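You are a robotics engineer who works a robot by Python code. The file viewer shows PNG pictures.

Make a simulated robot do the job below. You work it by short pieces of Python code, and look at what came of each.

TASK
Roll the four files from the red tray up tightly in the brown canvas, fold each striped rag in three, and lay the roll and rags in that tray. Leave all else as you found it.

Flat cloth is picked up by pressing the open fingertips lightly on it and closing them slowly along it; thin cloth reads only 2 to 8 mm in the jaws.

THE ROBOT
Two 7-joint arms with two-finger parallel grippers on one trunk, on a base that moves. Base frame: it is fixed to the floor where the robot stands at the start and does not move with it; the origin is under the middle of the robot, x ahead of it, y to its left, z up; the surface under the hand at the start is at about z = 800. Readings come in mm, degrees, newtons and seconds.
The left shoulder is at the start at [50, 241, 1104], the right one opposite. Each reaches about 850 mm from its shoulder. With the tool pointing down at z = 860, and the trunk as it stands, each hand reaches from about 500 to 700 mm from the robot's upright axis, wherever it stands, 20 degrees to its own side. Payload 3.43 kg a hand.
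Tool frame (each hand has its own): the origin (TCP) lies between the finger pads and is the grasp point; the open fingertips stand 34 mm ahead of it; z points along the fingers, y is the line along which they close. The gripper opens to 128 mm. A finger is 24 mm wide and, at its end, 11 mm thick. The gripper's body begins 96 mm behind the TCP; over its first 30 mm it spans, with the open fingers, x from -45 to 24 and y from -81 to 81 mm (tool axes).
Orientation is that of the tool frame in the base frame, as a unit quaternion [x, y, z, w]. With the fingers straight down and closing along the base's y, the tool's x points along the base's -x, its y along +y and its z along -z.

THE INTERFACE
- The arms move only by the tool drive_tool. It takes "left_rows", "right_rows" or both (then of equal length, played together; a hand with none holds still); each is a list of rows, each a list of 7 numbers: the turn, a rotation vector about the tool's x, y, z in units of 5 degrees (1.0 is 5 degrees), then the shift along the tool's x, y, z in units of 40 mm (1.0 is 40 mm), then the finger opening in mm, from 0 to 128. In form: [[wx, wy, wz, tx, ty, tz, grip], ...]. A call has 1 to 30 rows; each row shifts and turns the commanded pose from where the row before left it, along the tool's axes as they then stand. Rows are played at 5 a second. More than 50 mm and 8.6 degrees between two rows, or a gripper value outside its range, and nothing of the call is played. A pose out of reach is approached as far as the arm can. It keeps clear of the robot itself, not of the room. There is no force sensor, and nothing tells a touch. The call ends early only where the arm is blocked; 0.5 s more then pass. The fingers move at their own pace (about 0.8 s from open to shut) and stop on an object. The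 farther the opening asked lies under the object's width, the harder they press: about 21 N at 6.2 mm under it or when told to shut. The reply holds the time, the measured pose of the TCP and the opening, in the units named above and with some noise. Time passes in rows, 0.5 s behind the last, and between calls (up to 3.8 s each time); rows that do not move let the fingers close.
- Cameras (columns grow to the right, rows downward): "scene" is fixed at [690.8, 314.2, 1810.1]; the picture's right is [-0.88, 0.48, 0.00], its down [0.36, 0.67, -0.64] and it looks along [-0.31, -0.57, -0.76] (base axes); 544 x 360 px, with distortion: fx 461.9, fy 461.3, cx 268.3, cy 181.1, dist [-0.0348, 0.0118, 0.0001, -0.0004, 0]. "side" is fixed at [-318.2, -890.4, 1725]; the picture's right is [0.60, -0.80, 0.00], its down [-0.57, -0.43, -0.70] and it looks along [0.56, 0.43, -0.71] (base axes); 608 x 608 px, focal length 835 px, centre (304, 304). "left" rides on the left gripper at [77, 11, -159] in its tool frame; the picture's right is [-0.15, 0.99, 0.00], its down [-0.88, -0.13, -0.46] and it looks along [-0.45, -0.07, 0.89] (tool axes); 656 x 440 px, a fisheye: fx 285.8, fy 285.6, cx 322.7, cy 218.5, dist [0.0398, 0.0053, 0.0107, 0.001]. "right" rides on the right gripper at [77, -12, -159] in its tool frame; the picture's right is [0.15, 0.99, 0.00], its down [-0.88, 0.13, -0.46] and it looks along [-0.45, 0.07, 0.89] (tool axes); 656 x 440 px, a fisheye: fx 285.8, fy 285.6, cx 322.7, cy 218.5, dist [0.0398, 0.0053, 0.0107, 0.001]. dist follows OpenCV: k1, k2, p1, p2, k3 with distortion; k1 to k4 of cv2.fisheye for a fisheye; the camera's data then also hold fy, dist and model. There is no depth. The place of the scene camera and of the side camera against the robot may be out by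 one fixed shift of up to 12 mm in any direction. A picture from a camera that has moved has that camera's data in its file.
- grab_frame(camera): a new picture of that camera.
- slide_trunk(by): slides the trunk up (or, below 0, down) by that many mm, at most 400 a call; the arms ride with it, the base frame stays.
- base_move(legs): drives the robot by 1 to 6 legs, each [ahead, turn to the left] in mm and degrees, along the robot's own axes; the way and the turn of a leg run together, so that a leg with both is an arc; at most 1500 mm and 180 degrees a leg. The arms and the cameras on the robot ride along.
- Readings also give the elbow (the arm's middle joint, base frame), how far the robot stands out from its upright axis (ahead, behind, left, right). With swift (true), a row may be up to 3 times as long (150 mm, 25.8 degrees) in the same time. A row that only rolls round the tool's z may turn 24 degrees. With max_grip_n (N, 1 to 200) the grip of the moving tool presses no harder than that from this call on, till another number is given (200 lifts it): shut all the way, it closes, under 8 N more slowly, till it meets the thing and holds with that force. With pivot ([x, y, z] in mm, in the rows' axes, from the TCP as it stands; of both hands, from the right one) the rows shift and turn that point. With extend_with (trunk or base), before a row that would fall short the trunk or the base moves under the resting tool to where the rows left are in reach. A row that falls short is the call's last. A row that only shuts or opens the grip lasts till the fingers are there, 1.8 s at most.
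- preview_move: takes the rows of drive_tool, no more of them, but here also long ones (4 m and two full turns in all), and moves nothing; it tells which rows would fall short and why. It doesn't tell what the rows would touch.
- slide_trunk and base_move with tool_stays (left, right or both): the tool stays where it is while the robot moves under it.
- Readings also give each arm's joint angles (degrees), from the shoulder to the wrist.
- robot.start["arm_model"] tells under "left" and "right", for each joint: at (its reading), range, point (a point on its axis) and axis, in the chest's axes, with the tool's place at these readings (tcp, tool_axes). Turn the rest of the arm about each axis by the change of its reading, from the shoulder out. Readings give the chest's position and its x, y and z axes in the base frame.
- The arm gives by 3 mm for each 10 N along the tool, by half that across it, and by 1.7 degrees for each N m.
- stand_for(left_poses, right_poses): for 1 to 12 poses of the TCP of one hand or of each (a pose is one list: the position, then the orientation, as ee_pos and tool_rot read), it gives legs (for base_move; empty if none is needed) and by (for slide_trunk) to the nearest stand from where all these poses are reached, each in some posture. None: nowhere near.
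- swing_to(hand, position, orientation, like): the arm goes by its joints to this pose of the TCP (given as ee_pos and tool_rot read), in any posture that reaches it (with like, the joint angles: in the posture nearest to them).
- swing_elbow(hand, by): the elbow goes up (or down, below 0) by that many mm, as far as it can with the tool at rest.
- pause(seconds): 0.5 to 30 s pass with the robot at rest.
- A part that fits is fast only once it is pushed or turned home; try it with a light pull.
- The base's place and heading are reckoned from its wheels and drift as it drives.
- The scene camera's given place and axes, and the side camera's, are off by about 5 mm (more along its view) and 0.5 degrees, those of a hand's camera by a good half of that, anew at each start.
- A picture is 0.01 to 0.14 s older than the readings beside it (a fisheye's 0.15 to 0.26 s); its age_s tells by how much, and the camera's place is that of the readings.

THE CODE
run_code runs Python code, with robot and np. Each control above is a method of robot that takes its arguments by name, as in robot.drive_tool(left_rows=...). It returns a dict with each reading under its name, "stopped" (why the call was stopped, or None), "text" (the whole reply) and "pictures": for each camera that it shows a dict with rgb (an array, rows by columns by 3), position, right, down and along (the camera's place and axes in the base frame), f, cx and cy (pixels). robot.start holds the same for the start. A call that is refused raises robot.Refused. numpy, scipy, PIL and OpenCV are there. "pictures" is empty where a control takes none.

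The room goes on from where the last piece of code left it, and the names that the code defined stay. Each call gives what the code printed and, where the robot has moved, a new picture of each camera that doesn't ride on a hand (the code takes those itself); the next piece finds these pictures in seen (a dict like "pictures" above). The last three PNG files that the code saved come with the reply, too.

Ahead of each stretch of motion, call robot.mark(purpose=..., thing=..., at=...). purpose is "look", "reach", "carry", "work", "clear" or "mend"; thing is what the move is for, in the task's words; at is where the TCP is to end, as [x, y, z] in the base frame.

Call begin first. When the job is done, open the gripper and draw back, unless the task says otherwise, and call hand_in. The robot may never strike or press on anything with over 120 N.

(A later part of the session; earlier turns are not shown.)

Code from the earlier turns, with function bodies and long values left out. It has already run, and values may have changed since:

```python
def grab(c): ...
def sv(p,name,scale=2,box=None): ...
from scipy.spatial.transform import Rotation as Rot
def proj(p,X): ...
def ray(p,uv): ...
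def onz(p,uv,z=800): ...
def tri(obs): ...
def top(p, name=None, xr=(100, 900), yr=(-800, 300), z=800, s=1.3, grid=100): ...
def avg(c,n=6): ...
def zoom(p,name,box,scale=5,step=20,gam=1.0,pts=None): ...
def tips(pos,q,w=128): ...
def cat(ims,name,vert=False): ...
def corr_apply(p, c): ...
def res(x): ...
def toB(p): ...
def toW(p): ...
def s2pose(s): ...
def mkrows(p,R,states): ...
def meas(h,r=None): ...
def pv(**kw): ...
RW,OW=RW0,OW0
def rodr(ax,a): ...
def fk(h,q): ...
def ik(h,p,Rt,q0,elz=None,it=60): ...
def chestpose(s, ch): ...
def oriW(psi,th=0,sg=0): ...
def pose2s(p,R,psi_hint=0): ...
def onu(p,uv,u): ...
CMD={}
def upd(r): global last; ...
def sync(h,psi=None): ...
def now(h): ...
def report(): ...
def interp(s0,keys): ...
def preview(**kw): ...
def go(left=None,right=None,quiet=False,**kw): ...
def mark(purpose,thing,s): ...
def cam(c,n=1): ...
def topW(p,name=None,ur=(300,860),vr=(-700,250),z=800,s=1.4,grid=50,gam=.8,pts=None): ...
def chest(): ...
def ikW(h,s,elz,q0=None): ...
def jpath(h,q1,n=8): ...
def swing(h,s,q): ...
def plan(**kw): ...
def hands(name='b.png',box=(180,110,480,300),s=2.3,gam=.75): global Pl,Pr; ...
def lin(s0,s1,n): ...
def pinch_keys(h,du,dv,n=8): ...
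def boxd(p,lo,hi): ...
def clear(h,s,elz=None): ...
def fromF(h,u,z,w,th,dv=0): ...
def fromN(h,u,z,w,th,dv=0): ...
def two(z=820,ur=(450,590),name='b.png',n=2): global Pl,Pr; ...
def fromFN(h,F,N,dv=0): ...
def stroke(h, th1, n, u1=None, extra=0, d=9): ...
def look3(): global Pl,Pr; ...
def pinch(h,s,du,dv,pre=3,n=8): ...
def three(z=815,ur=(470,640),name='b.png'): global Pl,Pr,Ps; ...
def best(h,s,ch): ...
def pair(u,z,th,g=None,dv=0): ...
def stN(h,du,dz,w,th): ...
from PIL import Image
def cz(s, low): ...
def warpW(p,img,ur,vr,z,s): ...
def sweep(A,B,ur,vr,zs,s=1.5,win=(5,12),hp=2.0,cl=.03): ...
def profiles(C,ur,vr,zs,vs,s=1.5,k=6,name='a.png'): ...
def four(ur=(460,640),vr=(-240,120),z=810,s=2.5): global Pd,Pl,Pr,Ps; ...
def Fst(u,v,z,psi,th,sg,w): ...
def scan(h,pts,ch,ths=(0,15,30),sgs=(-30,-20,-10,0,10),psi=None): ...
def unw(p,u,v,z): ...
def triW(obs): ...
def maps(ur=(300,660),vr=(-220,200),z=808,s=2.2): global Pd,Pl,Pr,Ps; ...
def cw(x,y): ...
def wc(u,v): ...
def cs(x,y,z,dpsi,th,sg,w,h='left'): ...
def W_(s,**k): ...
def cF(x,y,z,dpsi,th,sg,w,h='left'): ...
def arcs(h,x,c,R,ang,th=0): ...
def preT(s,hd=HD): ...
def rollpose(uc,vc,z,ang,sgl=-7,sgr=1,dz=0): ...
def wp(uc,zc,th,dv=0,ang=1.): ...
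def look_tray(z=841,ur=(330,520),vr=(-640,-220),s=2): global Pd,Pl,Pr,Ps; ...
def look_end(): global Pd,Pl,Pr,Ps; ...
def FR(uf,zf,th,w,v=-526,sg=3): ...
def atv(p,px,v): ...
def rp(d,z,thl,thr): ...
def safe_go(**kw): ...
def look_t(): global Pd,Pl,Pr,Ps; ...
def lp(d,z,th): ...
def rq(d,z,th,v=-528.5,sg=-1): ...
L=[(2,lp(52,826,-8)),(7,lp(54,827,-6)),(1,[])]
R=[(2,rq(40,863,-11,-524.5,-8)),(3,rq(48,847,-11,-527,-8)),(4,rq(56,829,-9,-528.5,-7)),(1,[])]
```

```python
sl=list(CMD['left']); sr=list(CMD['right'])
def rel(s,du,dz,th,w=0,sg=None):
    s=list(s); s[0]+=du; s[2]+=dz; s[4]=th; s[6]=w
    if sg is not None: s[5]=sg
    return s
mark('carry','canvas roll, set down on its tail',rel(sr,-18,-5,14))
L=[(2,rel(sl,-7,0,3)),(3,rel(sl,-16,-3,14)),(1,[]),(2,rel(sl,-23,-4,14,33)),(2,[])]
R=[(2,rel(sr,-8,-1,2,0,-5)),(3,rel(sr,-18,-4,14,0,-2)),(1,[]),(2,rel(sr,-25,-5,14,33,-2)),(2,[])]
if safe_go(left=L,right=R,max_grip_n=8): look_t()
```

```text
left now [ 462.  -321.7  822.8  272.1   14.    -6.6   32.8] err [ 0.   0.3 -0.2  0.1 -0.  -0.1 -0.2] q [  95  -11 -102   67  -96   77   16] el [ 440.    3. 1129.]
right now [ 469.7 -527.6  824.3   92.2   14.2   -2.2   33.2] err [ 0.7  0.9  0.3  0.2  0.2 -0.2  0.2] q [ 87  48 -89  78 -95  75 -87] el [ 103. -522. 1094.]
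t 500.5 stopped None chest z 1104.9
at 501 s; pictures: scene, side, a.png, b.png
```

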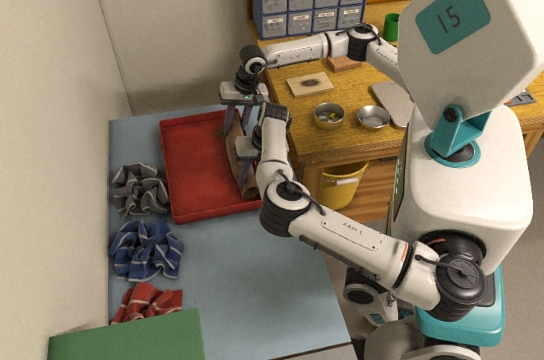

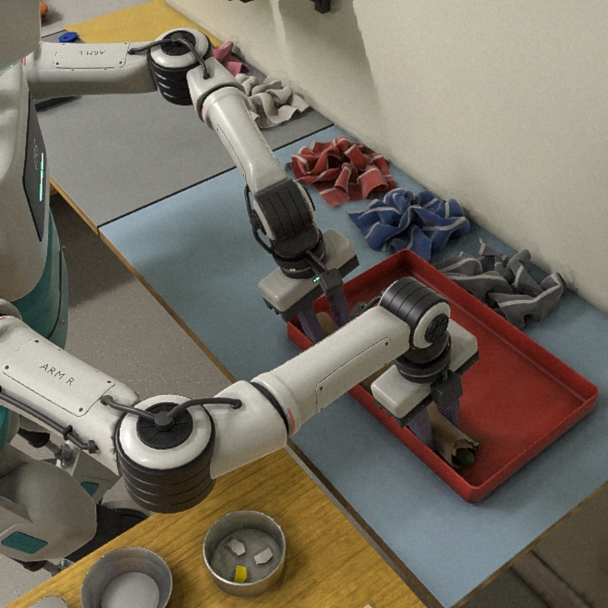

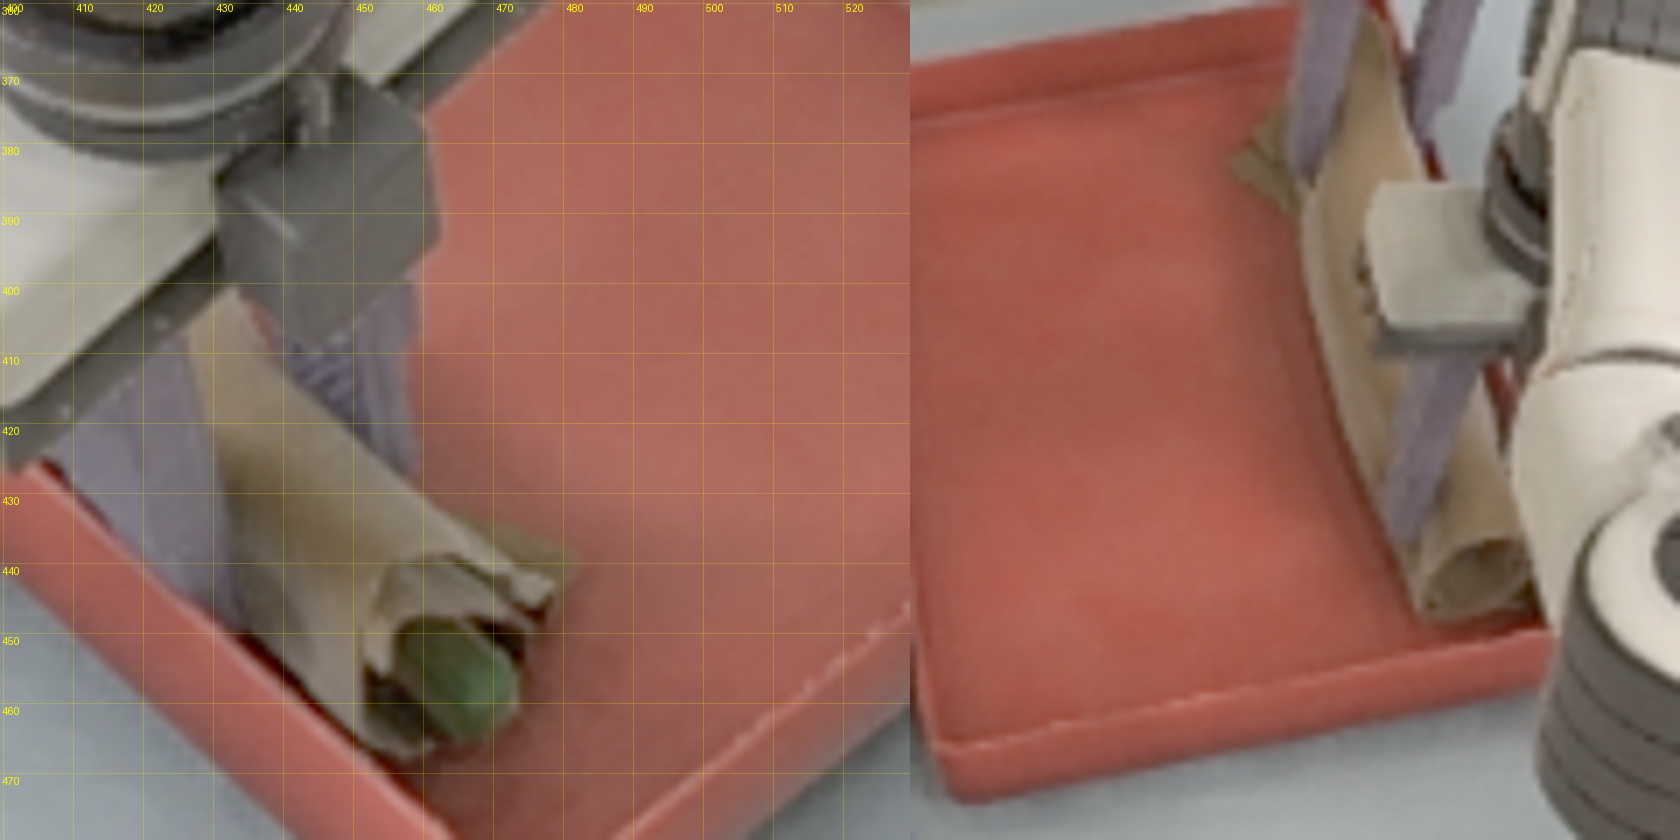

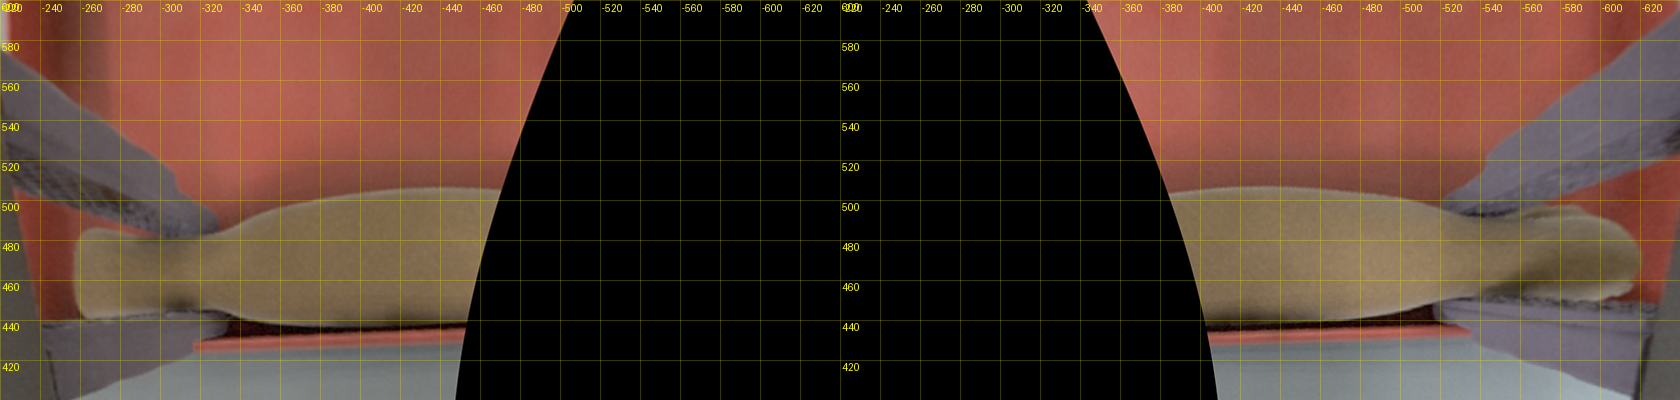

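```python
sl=list(CMD['left']); sr=list(CMD['right'])
mark('mend','red tray, back to its place',rel(sr,-47,0,10,42))
L=[(1,rel(sl,4,1,13,41)),(6,rel(sl,-43,1,10,41)),(1,[]),(1,rel(sl,-40,4,10,41)),(4,rel(sl,-46,62,8,46)),(2,[])]
R=[(1,rel(sr,4,1,13,41)),(6,rel(sr,-49,1,10,41)),(1,[]),(1,rel(sr,-46,4,10,41)),(4,rel(sr,-52,62,8,46)),(2,[])]
if safe_go(left=L,right=R,max_grip_n=200):
    Pd=cam('side',10);Ps=cam('scene',8);Pl=cam('left',4);Pr=cam('right',4)
    cat([zoom(Pd,None,(370,400,500,520),7,10,.5),zoom(Ps,None,(180,105,290,225),7,0,.55)],'a.png')
    cat([topW(p,None,ur=(360,660),vr=(-640,-220),z=830,s=2,grid=20,gam=.6) for p in(Pl,Pr)],'b.png',False)
    ur=(360,480);vr=(-580,-280);zs=np.arange(795,880,1.)
    C=sweep(Pl,Pr,ur,vr,zs)
    cat([(profiles(C,ur,vr,zs,(v,),k=4,name='t.png'),Image.open('t.png').copy())[1] for v in(-390,-420,-450)],'c.png',False)
```

```text
left now [ 416.  -321.6  885.   271.8    7.9   -6.3   45.8] err [-0.   0.4  0.  -0.2 -0.1  0.2 -0.2] q [100 -11 -94  68 -88  84  17] el [ 436.    3. 1157.]
right now [ 417.7 -527.8  886.5   91.9    8.2   -2.    46.2] err [ 0.7  0.7  0.5 -0.1  0.2  0.   0.2] q [ 94  52 -87  83 -91  88 -86] el [  81. -529. 1119.]
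t 503.6 stopped None chest z 1105.0
at 504 s; pictures: scene, side, b.png, t.png, c.png
```

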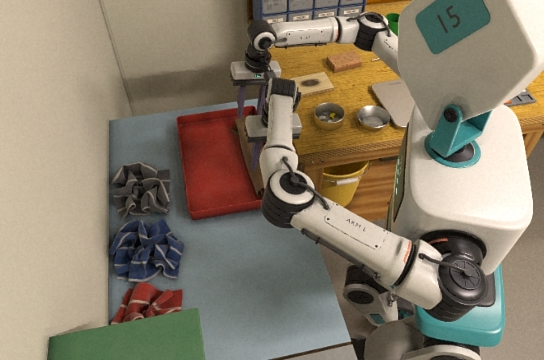

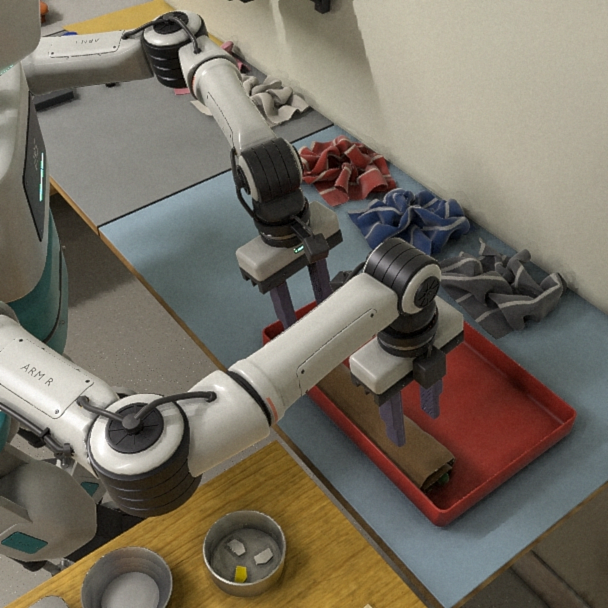

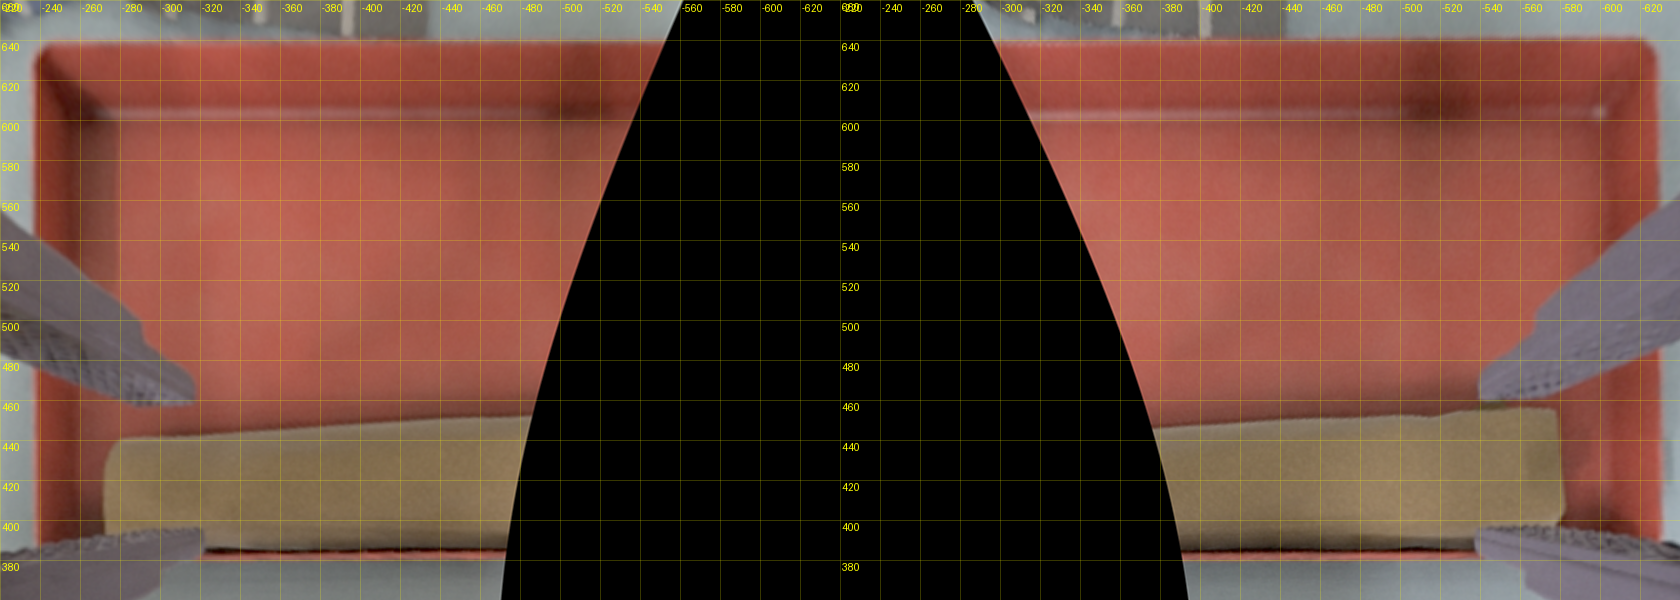

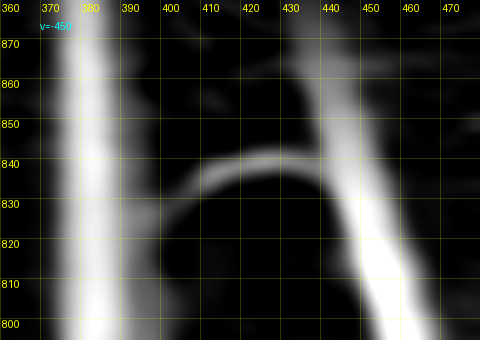

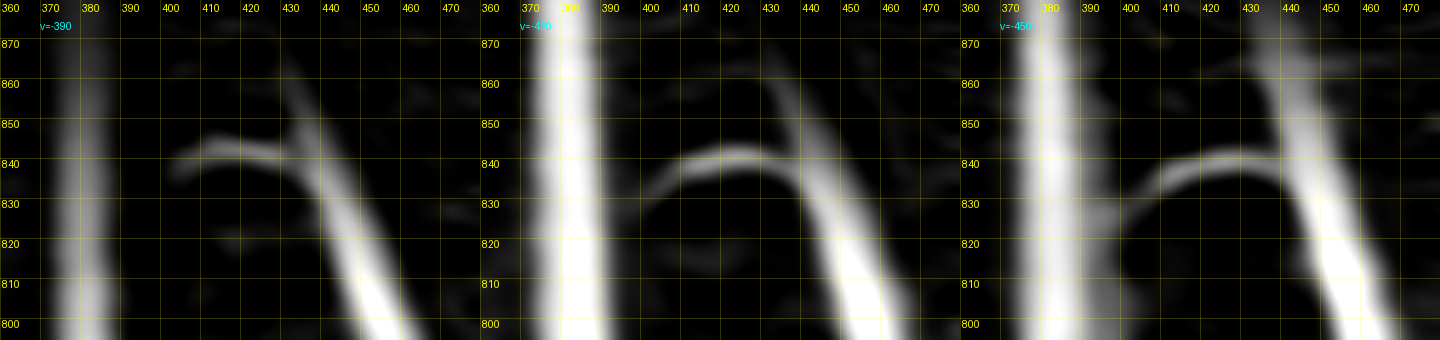

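View a.png

```text
The path a.png is not an absolute path, it should start with `/`. Maybe you meant /a.png?
```

```python
Pd=cam('side',20);Ps=cam('scene',16)
cat([zoom(Pd,None,(405,440,475,510),12,10,.45),zoom(Ps,None,(225,105,285,215),7.5,0,.5)],'a.png')
cat([zoom(Pl,None,(230,0,430,290),3.4,0,.5),zoom(Pr,None,(230,0,430,290),3.4,0,.5)],'b.png')
```

```text
at 504 s; pictures: a.png, b.png
```

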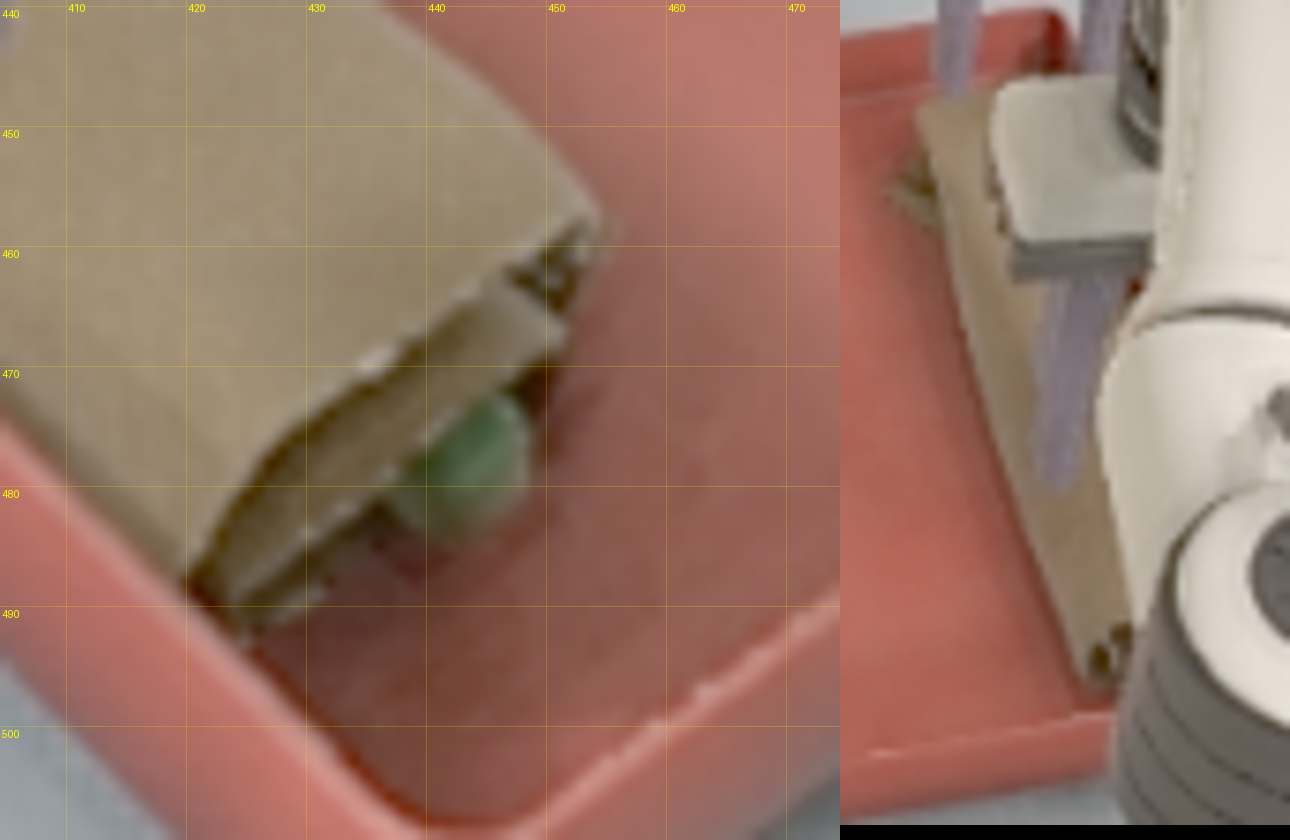

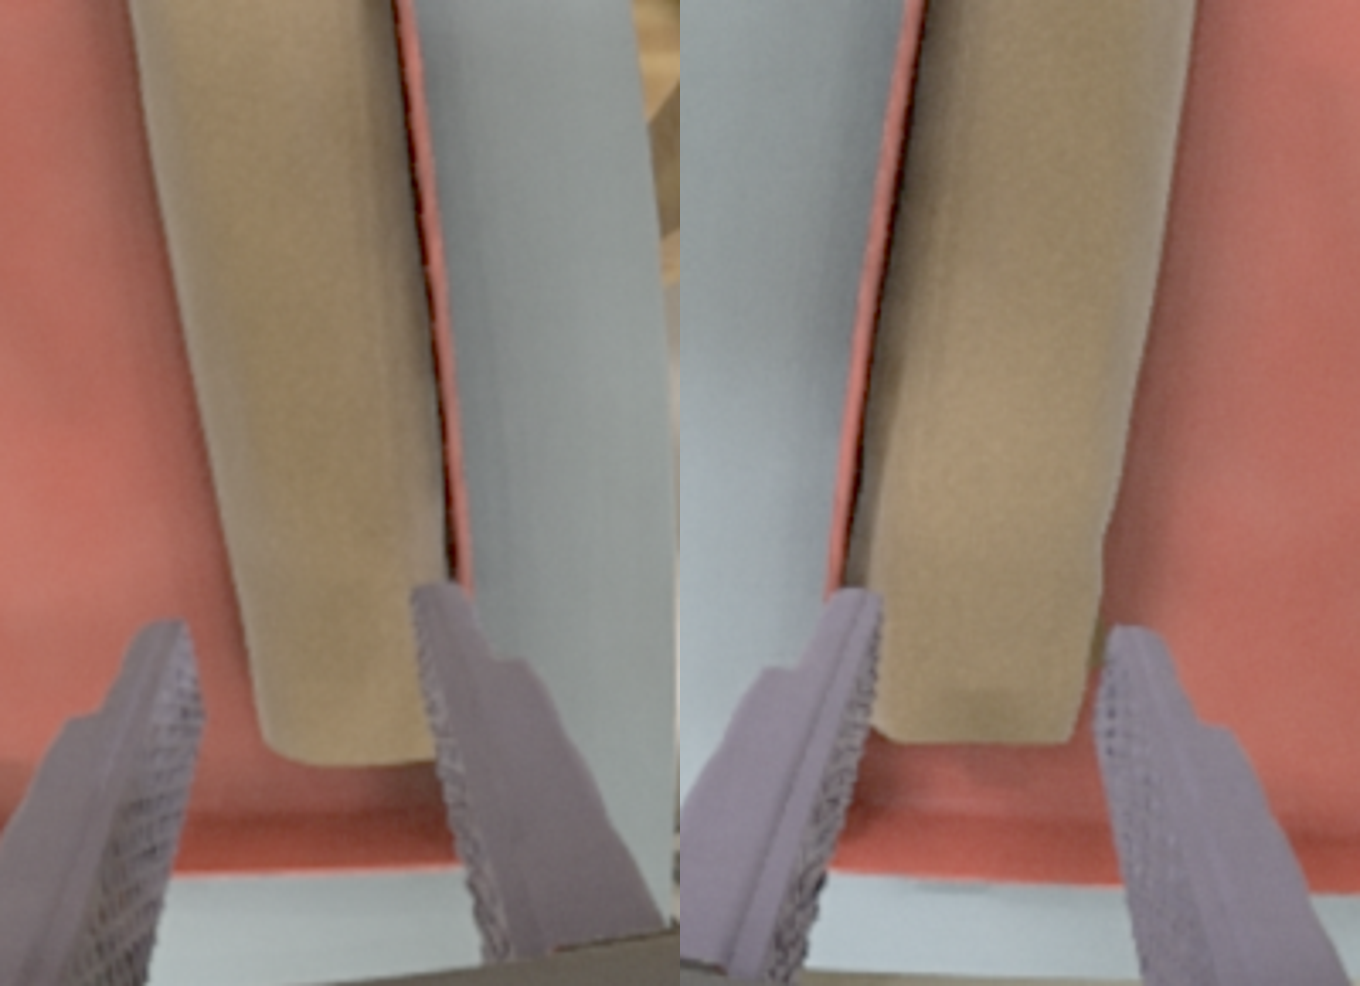

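```python
for n,px,z in [('G butt centre',(445,479),813),('G butt low',(442,485),807),('canvas bottom edge',(430,489),807),('inner top edge',(440,475),824),('outer top edge',(436,469),836),('rim near-right corner',(443,509),841),('rim right',(470,491.5),841)]:
    print(n,toW(onz(Pd,px,z)).round())
print('tail corner',toW(onz(Ps,(231,130),806)).round())
cat([topW(p,None,ur=(620,860),vr=(-520,130),z=815,s=2.6,grid=20,gam=.6) for p in(Ps,Pd)],'a.png',True)
cat([zoom(Ps,None,(100,150,200,340),4.8,0,.55),zoom(Pd,None,(280,125,580,350),4,0,.55)],'b.png')
```

```text
G butt centre [ 434. -579.  813.]
G butt low [ 428. -580.  807.]
canvas bottom edge [ 412. -575.  807.]
inner top edge [ 427. -575.  824.]
outer top edge [ 423. -570.  836.]
rim near-right corner [ 388. -619.  841.]
rim right [ 431. -621.  841.]
tail corner [ 468. -562.  806.]
at 504 s; pictures: a.png, b.png
```

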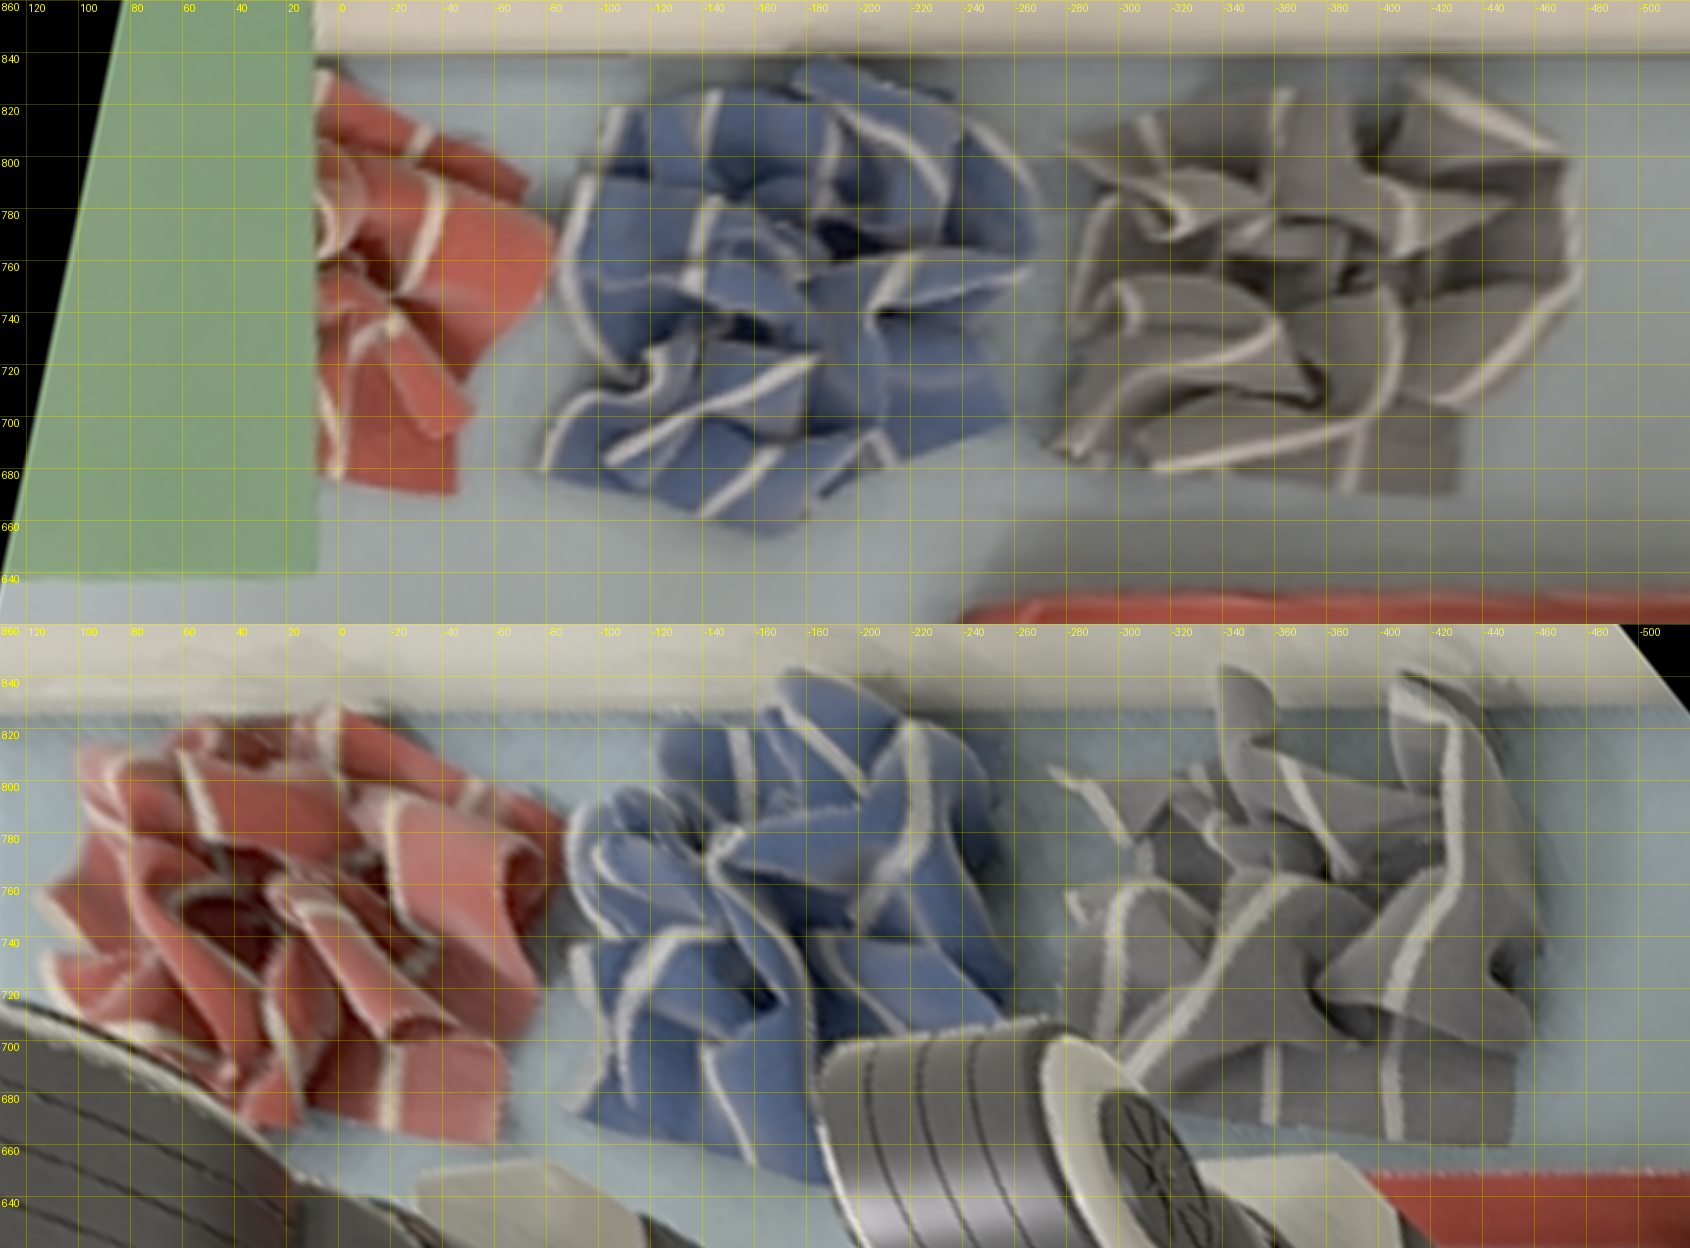

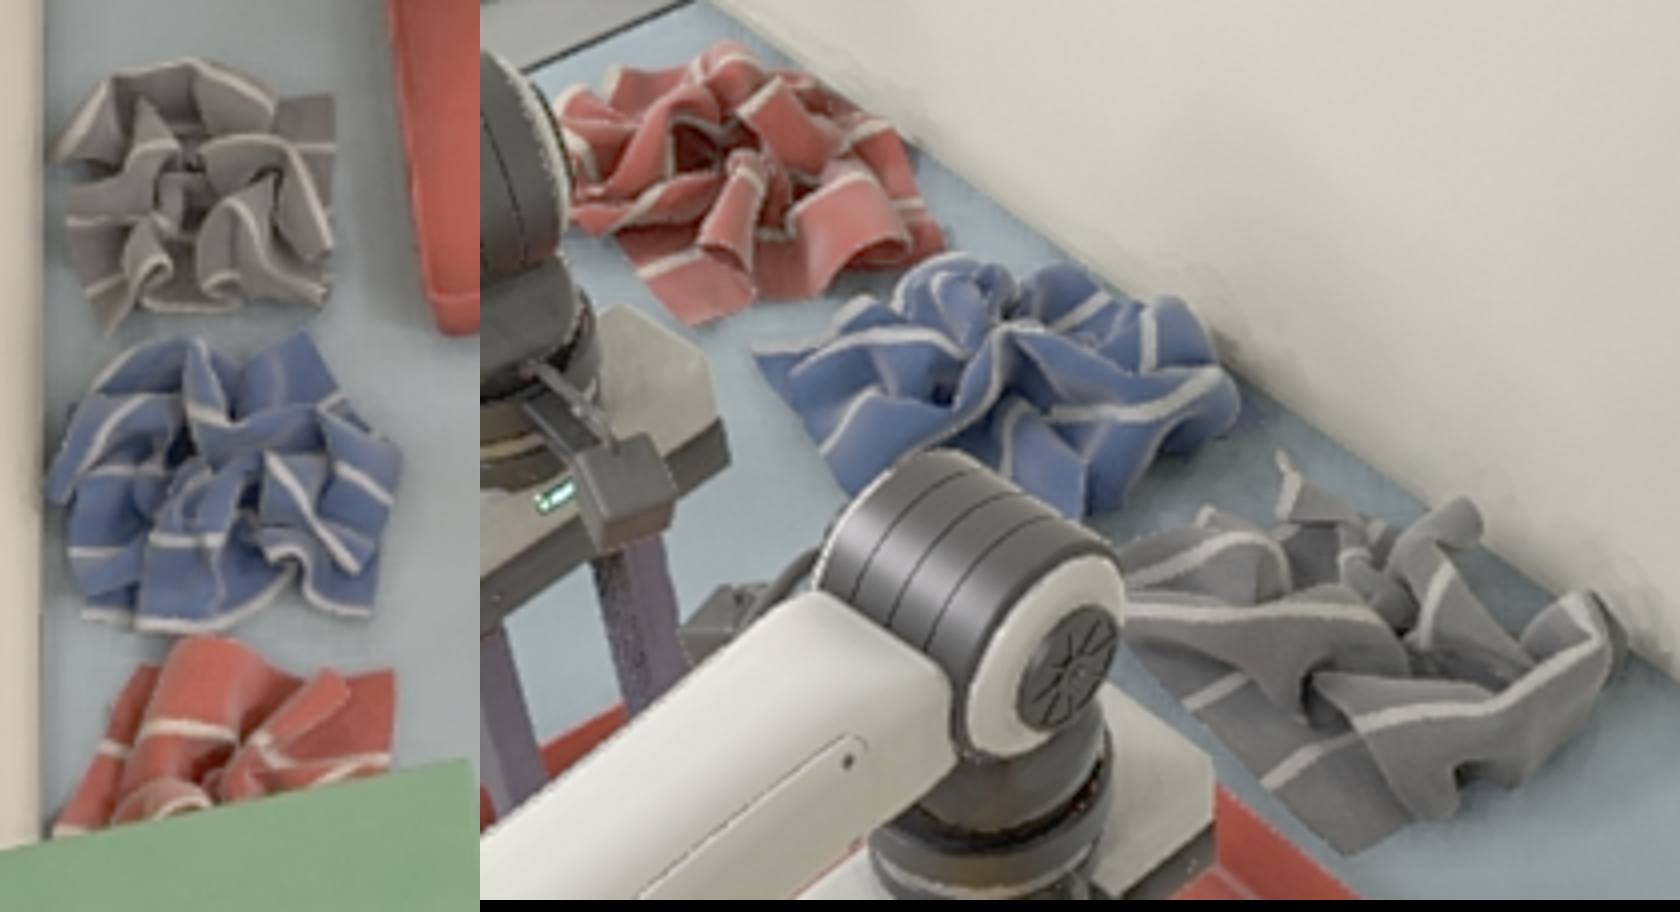

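```python
def lean(h,u,v,z,phi,a,w):
    R=RW*Rot.from_euler('z',phi,degrees=True)*oriW(0,a,0)
    p=toB(np.array([u,v,z],float))-R.apply([0,0,34])
    return list(pose2s(p,R,phi+(360 if h=='left' else 0)))+[w]
CH=(54.3,8,1104,-25.7)
def chk(h,s,ch=None):
    b=best(h,s,CH if ch is None else ch); return b[0],float(b[1]),b[2],b[3],b[4]
for h,p,phis in (('right',(668,-425,802),(-17,0)),('right',(700,-250,802),(-5,10)),('right',(675,-38,802),(10,25)),('left',(687,-285,802),(-45,-30)),('left',(685,-90,802),(-30,-10)),('left',(675,85,802),(-10,0))):
    for phi in phis:
        print(h,p,phi,[(a,chk(h,lean(h,*p,phi,a,30))[:3]) for a in (10,20,30,40)])
```

```text
right (668, -425, 802) -17 [(10, (-37, 31.7, 5)), (20, (12, 0.0, 4)), (30, (38, 0.0, 2)), (40, (43, 0.0, 3))]
right (668, -425, 802) 0 [(10, (-37, 36.0, 5)), (20, (5, 2.1, 4)), (30, (40, 0.0, 2)), (40, (49, 0.0, 2))]
right (700, -250, 802) -5 [(10, (-45, 38.5, 5)), (20, (-2, 2.8, 2)), (30, (21, 0.0, 2)), (40, (29, 0.0, 2))]
right (700, -250, 802) 10 [(10, (-41, 39.7, 5)), (20, (-2, 4.1, 2)), (30, (24, 0.0, 2)), (40, (33, 0.0, 2))]
right (675, -38, 802) 10 [(10, (-52, 34.8, 2)), (20, (-21, 4.1, 2)), (30, (3, 0.0, 2)), (40, (11, 0.0, 2))]
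right (675, -38, 802) 25 [(10, (-54, 39.4, 2)), (20, (-20, 4.6, 2)), (30, (6, 0.0, 2)), (40, (15, 0.0, 2))]
left (687, -285, 802) -45 [(10, (-35, 19.8, 5)), (20, (19, 0.0, 2)), (30, (31, 0.0, 2)), (40, (37, 0.0, 2))]
left (687, -285, 802) -30 [(10, (-34, 21.0, 5)), (20, (15, 0.0, 2)), (30, (26, 0.0, 2)), (40, (31, 0.0, 2))]
left (685, -90, 802) -30 [(10, (41, 0.0, 3)), (20, (44, 0.0, 6)), (30, (44, 0.0, 5)), (40, (30, 0.0, 5))]
left (685, -90, 802) -10 [(10, (41, 0.0, 3)), (20, (40, 0.0, 3)), (30, (40, 0.0, 6)), (40, (32, 0.0, 5))]
left (675, 85, 802) -10 [(10, (40, 0.0, 3)), (20, (37, 0.0, 4)), (30, (28, 0.0, 4)), (40, (21, 0.0, 4))]
left (675, 85, 802) 0 [(10, (40, 0.0, 3)), (20, (37, 0.0, 3)), (30, (29, 0.0, 4)), (40, (23, 0.0, 4))]
at 504 s; pictures: none, as the robot has not moved
```

```python
sP=[430,-597,809.5,0,0,4,0]
sL=lean('left',655,-255,880,-45,28,36); print(np.round(sL),chk('left',sL),chk('right',sP))
mark('work','green file, nudge it inside the roll',W_(sP,v=-580))
R=[(8,[430,-596,868,4,0,3,0]),(4,W_(sP,z=818)),(1,sP),(1,[]),(3,W_(sP,v=-580,sg=12,z=811)),(1,[]),(2,W_(sP,v=-592,sg=8,z=816)),(3,[445,-585,880,-2,5,3,20]),(1,[])]
L=[(12,sL),(12,[])]
if safe_go(left=L,right=R,max_grip_n=200):
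    Pd=cam('side',12);Ps=cam('scene',8);Pl=cam('left',5);Pr=cam('right',5)
    cat([zoom(Pd,None,(395,430,485,520),9,10,.45),zoom(Pr,None,(170,0,490,300),2.7,0,.55)],'a.png')
    cat([zoom(Pl,None,(80,0,580,320),3,0,.55)],'b.png')
```

```text
[ 655. -255.  880.  319.   21.  -19.   36.] (38, 0.0, 2, 20, [94, 15, -94, 72, -103, 67, 41]) (33, 0.0, 6, 20, [96, 36, -114, 43, -68, 82, -21])
stretched 1.7
stretched 1.7
left now [ 655.  -255.3  880.1  318.5   20.6  -19.3   35.8] err [-0.  -0.3  0.1 -0.1 -0.   0.1 -0.2] q [  97   15  -98   72 -100   65   42] el [ 503.  128. 1135.]
right now [ 445.8 -584.2  880.5   -2.1    4.8    2.9   20. ] err [ 0.8  0.8  0.5 -0.1 -0.2 -0.1  0. ] q [ 94  40 -88  52 -86  92 -12] el [ 139. -505. 1121.]
t 512.2 stopped None chest z 1102.1
at 512 s; pictures: scene, side, a.png, b.png
```

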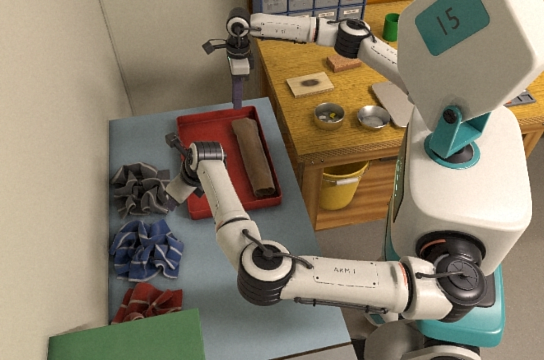

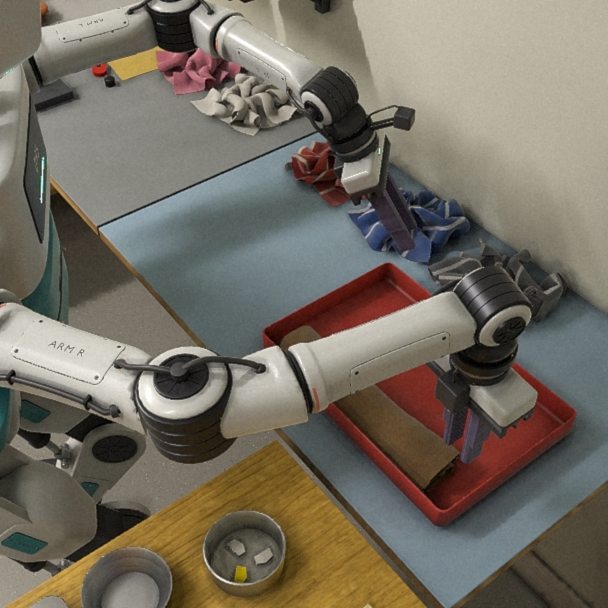

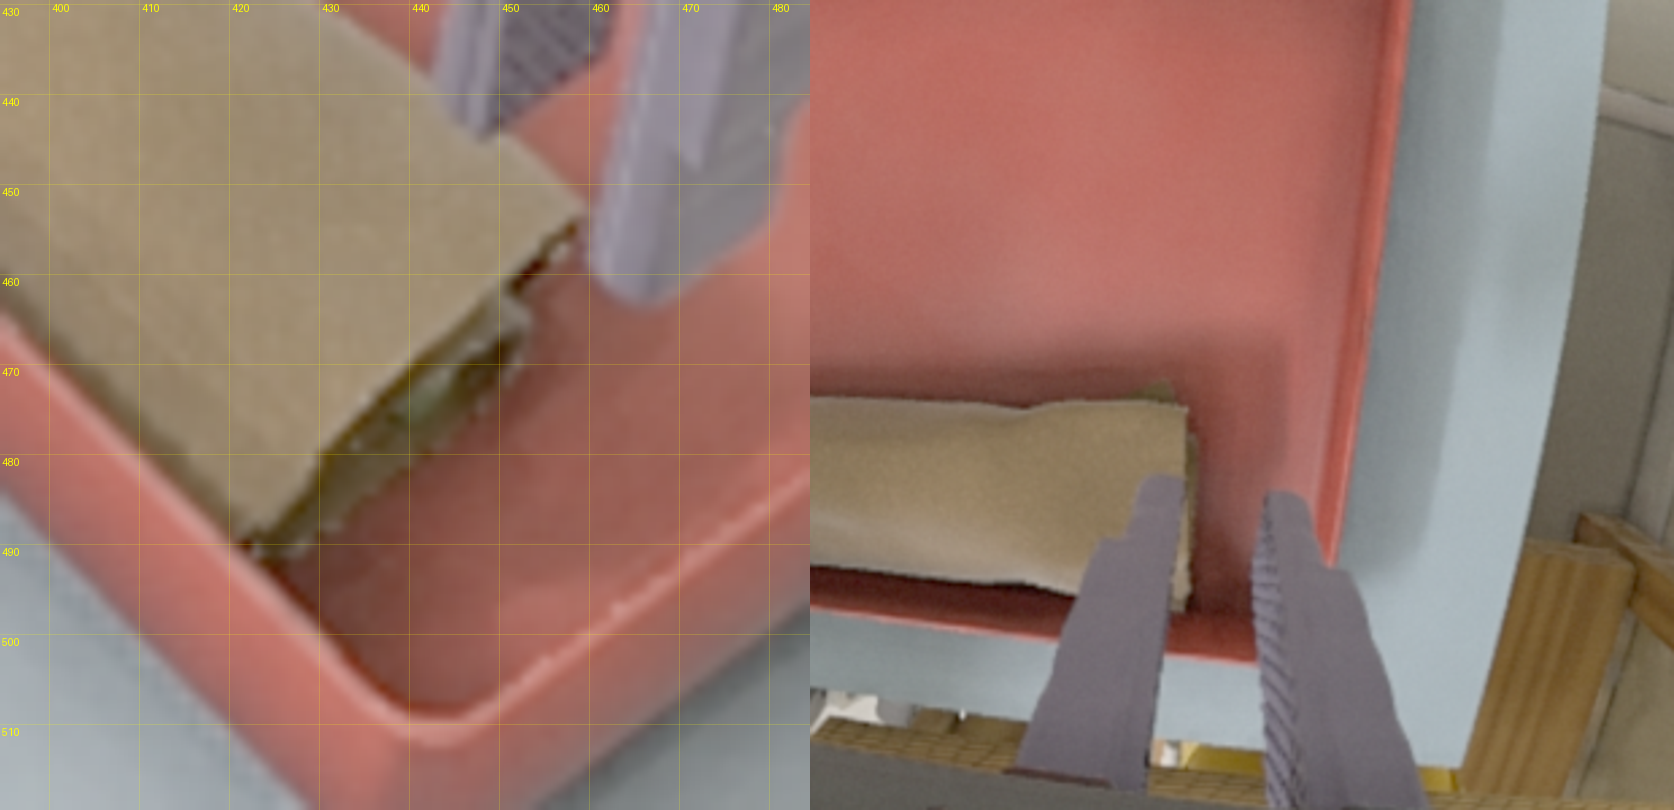

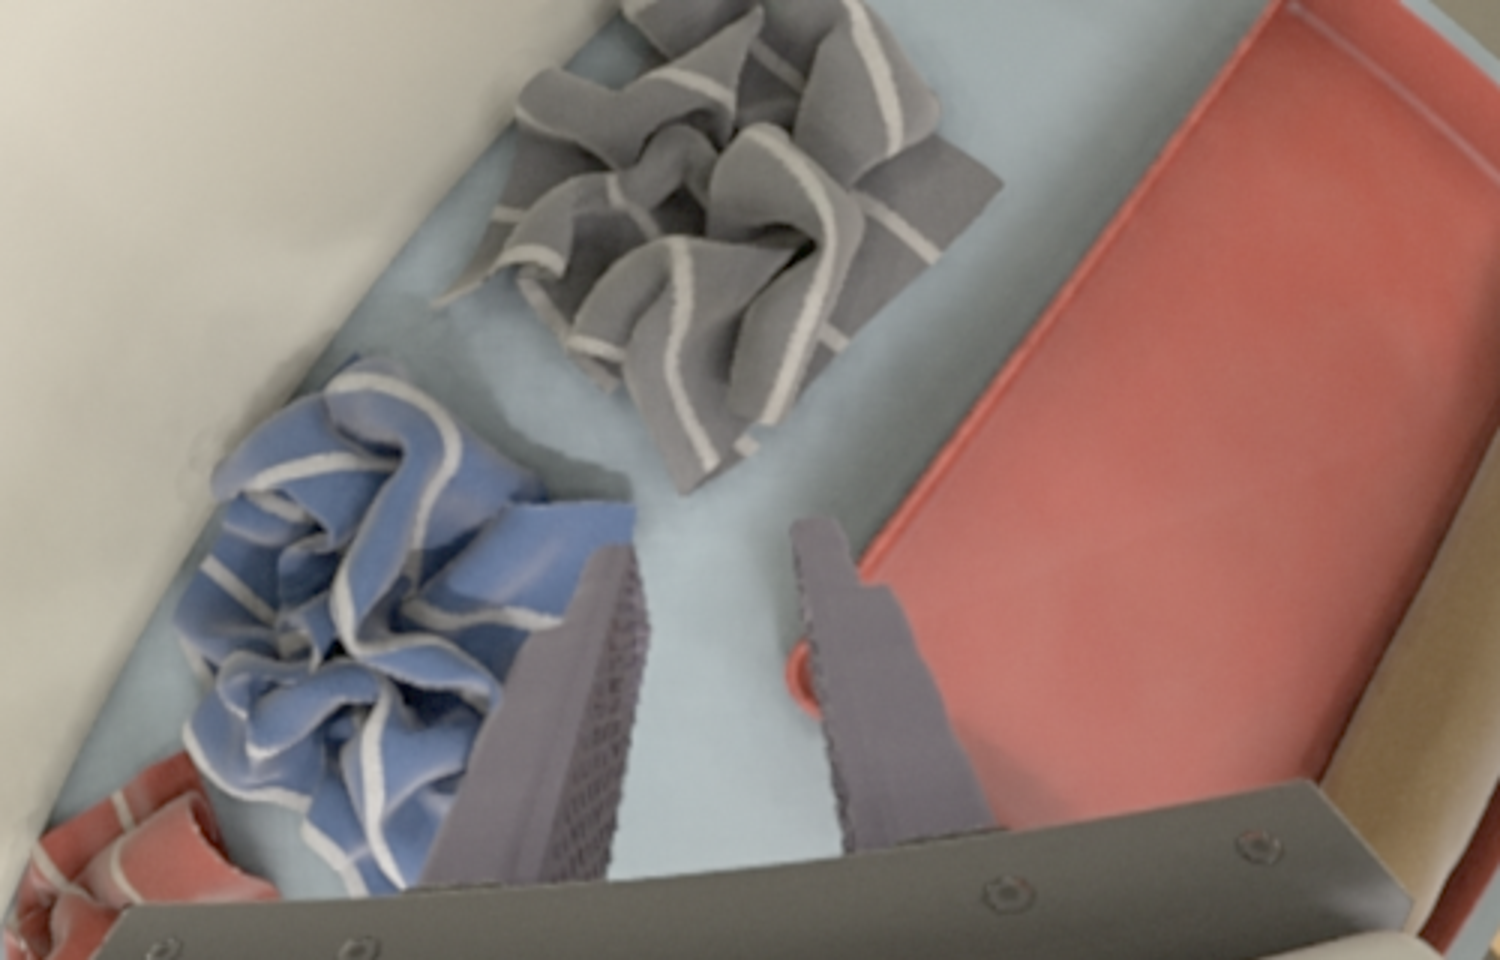

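```python
sR=lean('right',664,-426,845,-10,28,34); print(np.round(sR),chk('right',sR))
mark('reach','grey striped rag, near-right corner',W_(sR,z=803))
R=[(5,W_(sR,u=630,v=-460,z=882,th=22)),(3,sR),(1,[])]
if safe_go(right=R):
    Pl=cam('left',5);Pr=cam('right',5)
    cat([topW(p,None,ur=(620,850),vr=(-500,-240),z=802,s=3.3,grid=20,gam=.55) for p in(Pl,Pr)],'b.png',False)
```

```text
[ 664. -426.  845.   -9.   28.   -5.   34.] (39, 0.0, 2, -20, [86, 16, -85, 49, -104, 64, 19])
stretched 1.1
stretched 1.1
left now [ 654.8 -255.2  880.2  318.5   20.6  -19.3   35.8] err [-0.2 -0.2  0.2 -0.1 -0.   0.1 -0.2] q [  97   15  -98   72 -100   65   42] el [ 503.  128. 1135.]
right now [ 664.9 -424.9  844.8   -9.    27.6   -4.7   34. ] err [ 0.9  1.1 -0.2 -0.1 -0.1  0.   0. ] q [  88   16  -89   49 -101   62   20] el [ 240. -421. 1091.]
t 514.7 stopped None chest z 1102.1
at 515 s; pictures: scene, side, b.png
```

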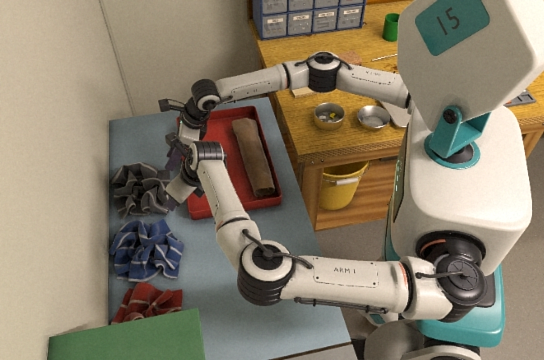

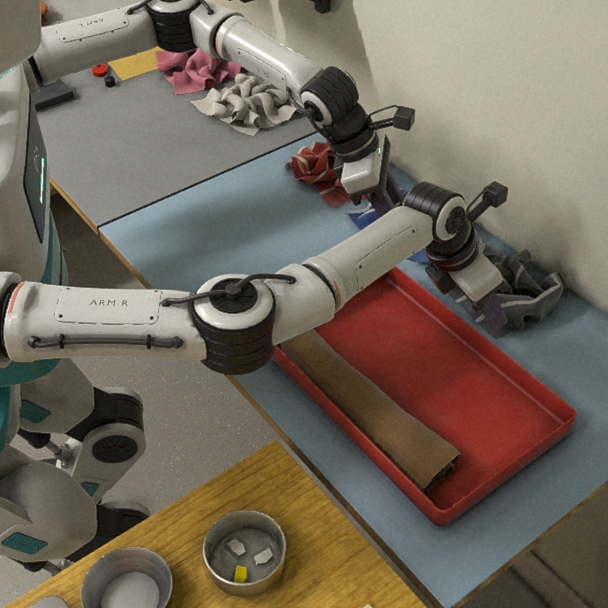

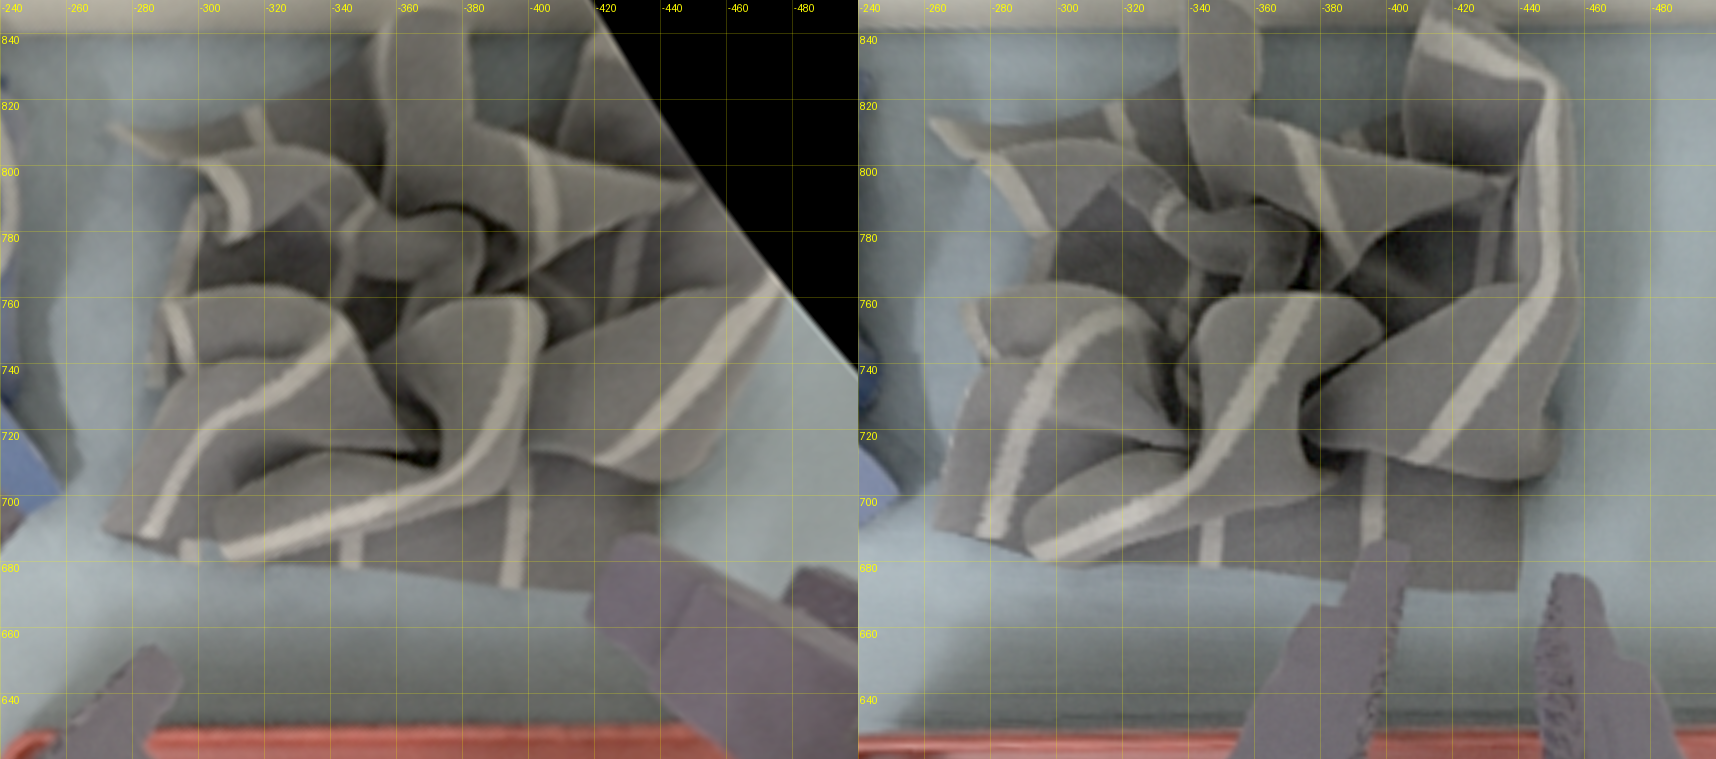

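```python
def cpinch(h,heel,phi,a,w,side,low=799.5,n=7,pre=3):
    # heel: point midway between the fingertips' lowest edges; side=+1: the finger on the left (as seen along phi) stays still
    f=np.radians(phi); d=np.array([np.cos(f),np.sin(f)]); l=np.array([-np.sin(f),np.cos(f)])
    c=np.array(heel)+12*np.cos(np.radians(a))*d
    s=lean(h,c[0],c[1],0,phi,a,w); s[2]=cz(s,low)
    sh=side*l*(w/2-1)
    return s,pinch(h,s,sh[0],sh[1],pre,n)
s,K=cpinch('right',(681.5,-416),-5,28,36,+1); print(np.round(s,1))
if safe_go(right=K,max_grip_n=200):
    Pl=cam('left',5);Pr=cam('right',5)
    cat([zoom(Pl,None,(230,0,480,200),3.6,0,.55),zoom(Pr,None,(200,70,450,270),3.6,0,.55)],'b.png')
```

```text
[ 692.1 -416.9  805.1   -4.4   27.9   -2.3   36. ]
left now [ 654.6 -255.1  880.3  318.5   20.6  -19.2   35.8] err [-0.4 -0.1  0.3 -0.1 -0.   0.2 -0.2] q [  97   15  -98   72 -100   65   42] el [ 503.  128. 1135.]
right now [ 694.4 -400.4  807.    -4.2   27.9   -2.4    3.2] err [ 0.8 -0.4  1.9  0.2  0.  -0.1  3.2] q [ 84   5 -88  32 -98  58   7] el [ 269. -373. 1069.]
t 517.7 stopped None chest z 1102.1
at 518 s; pictures: scene, side, b.png
```

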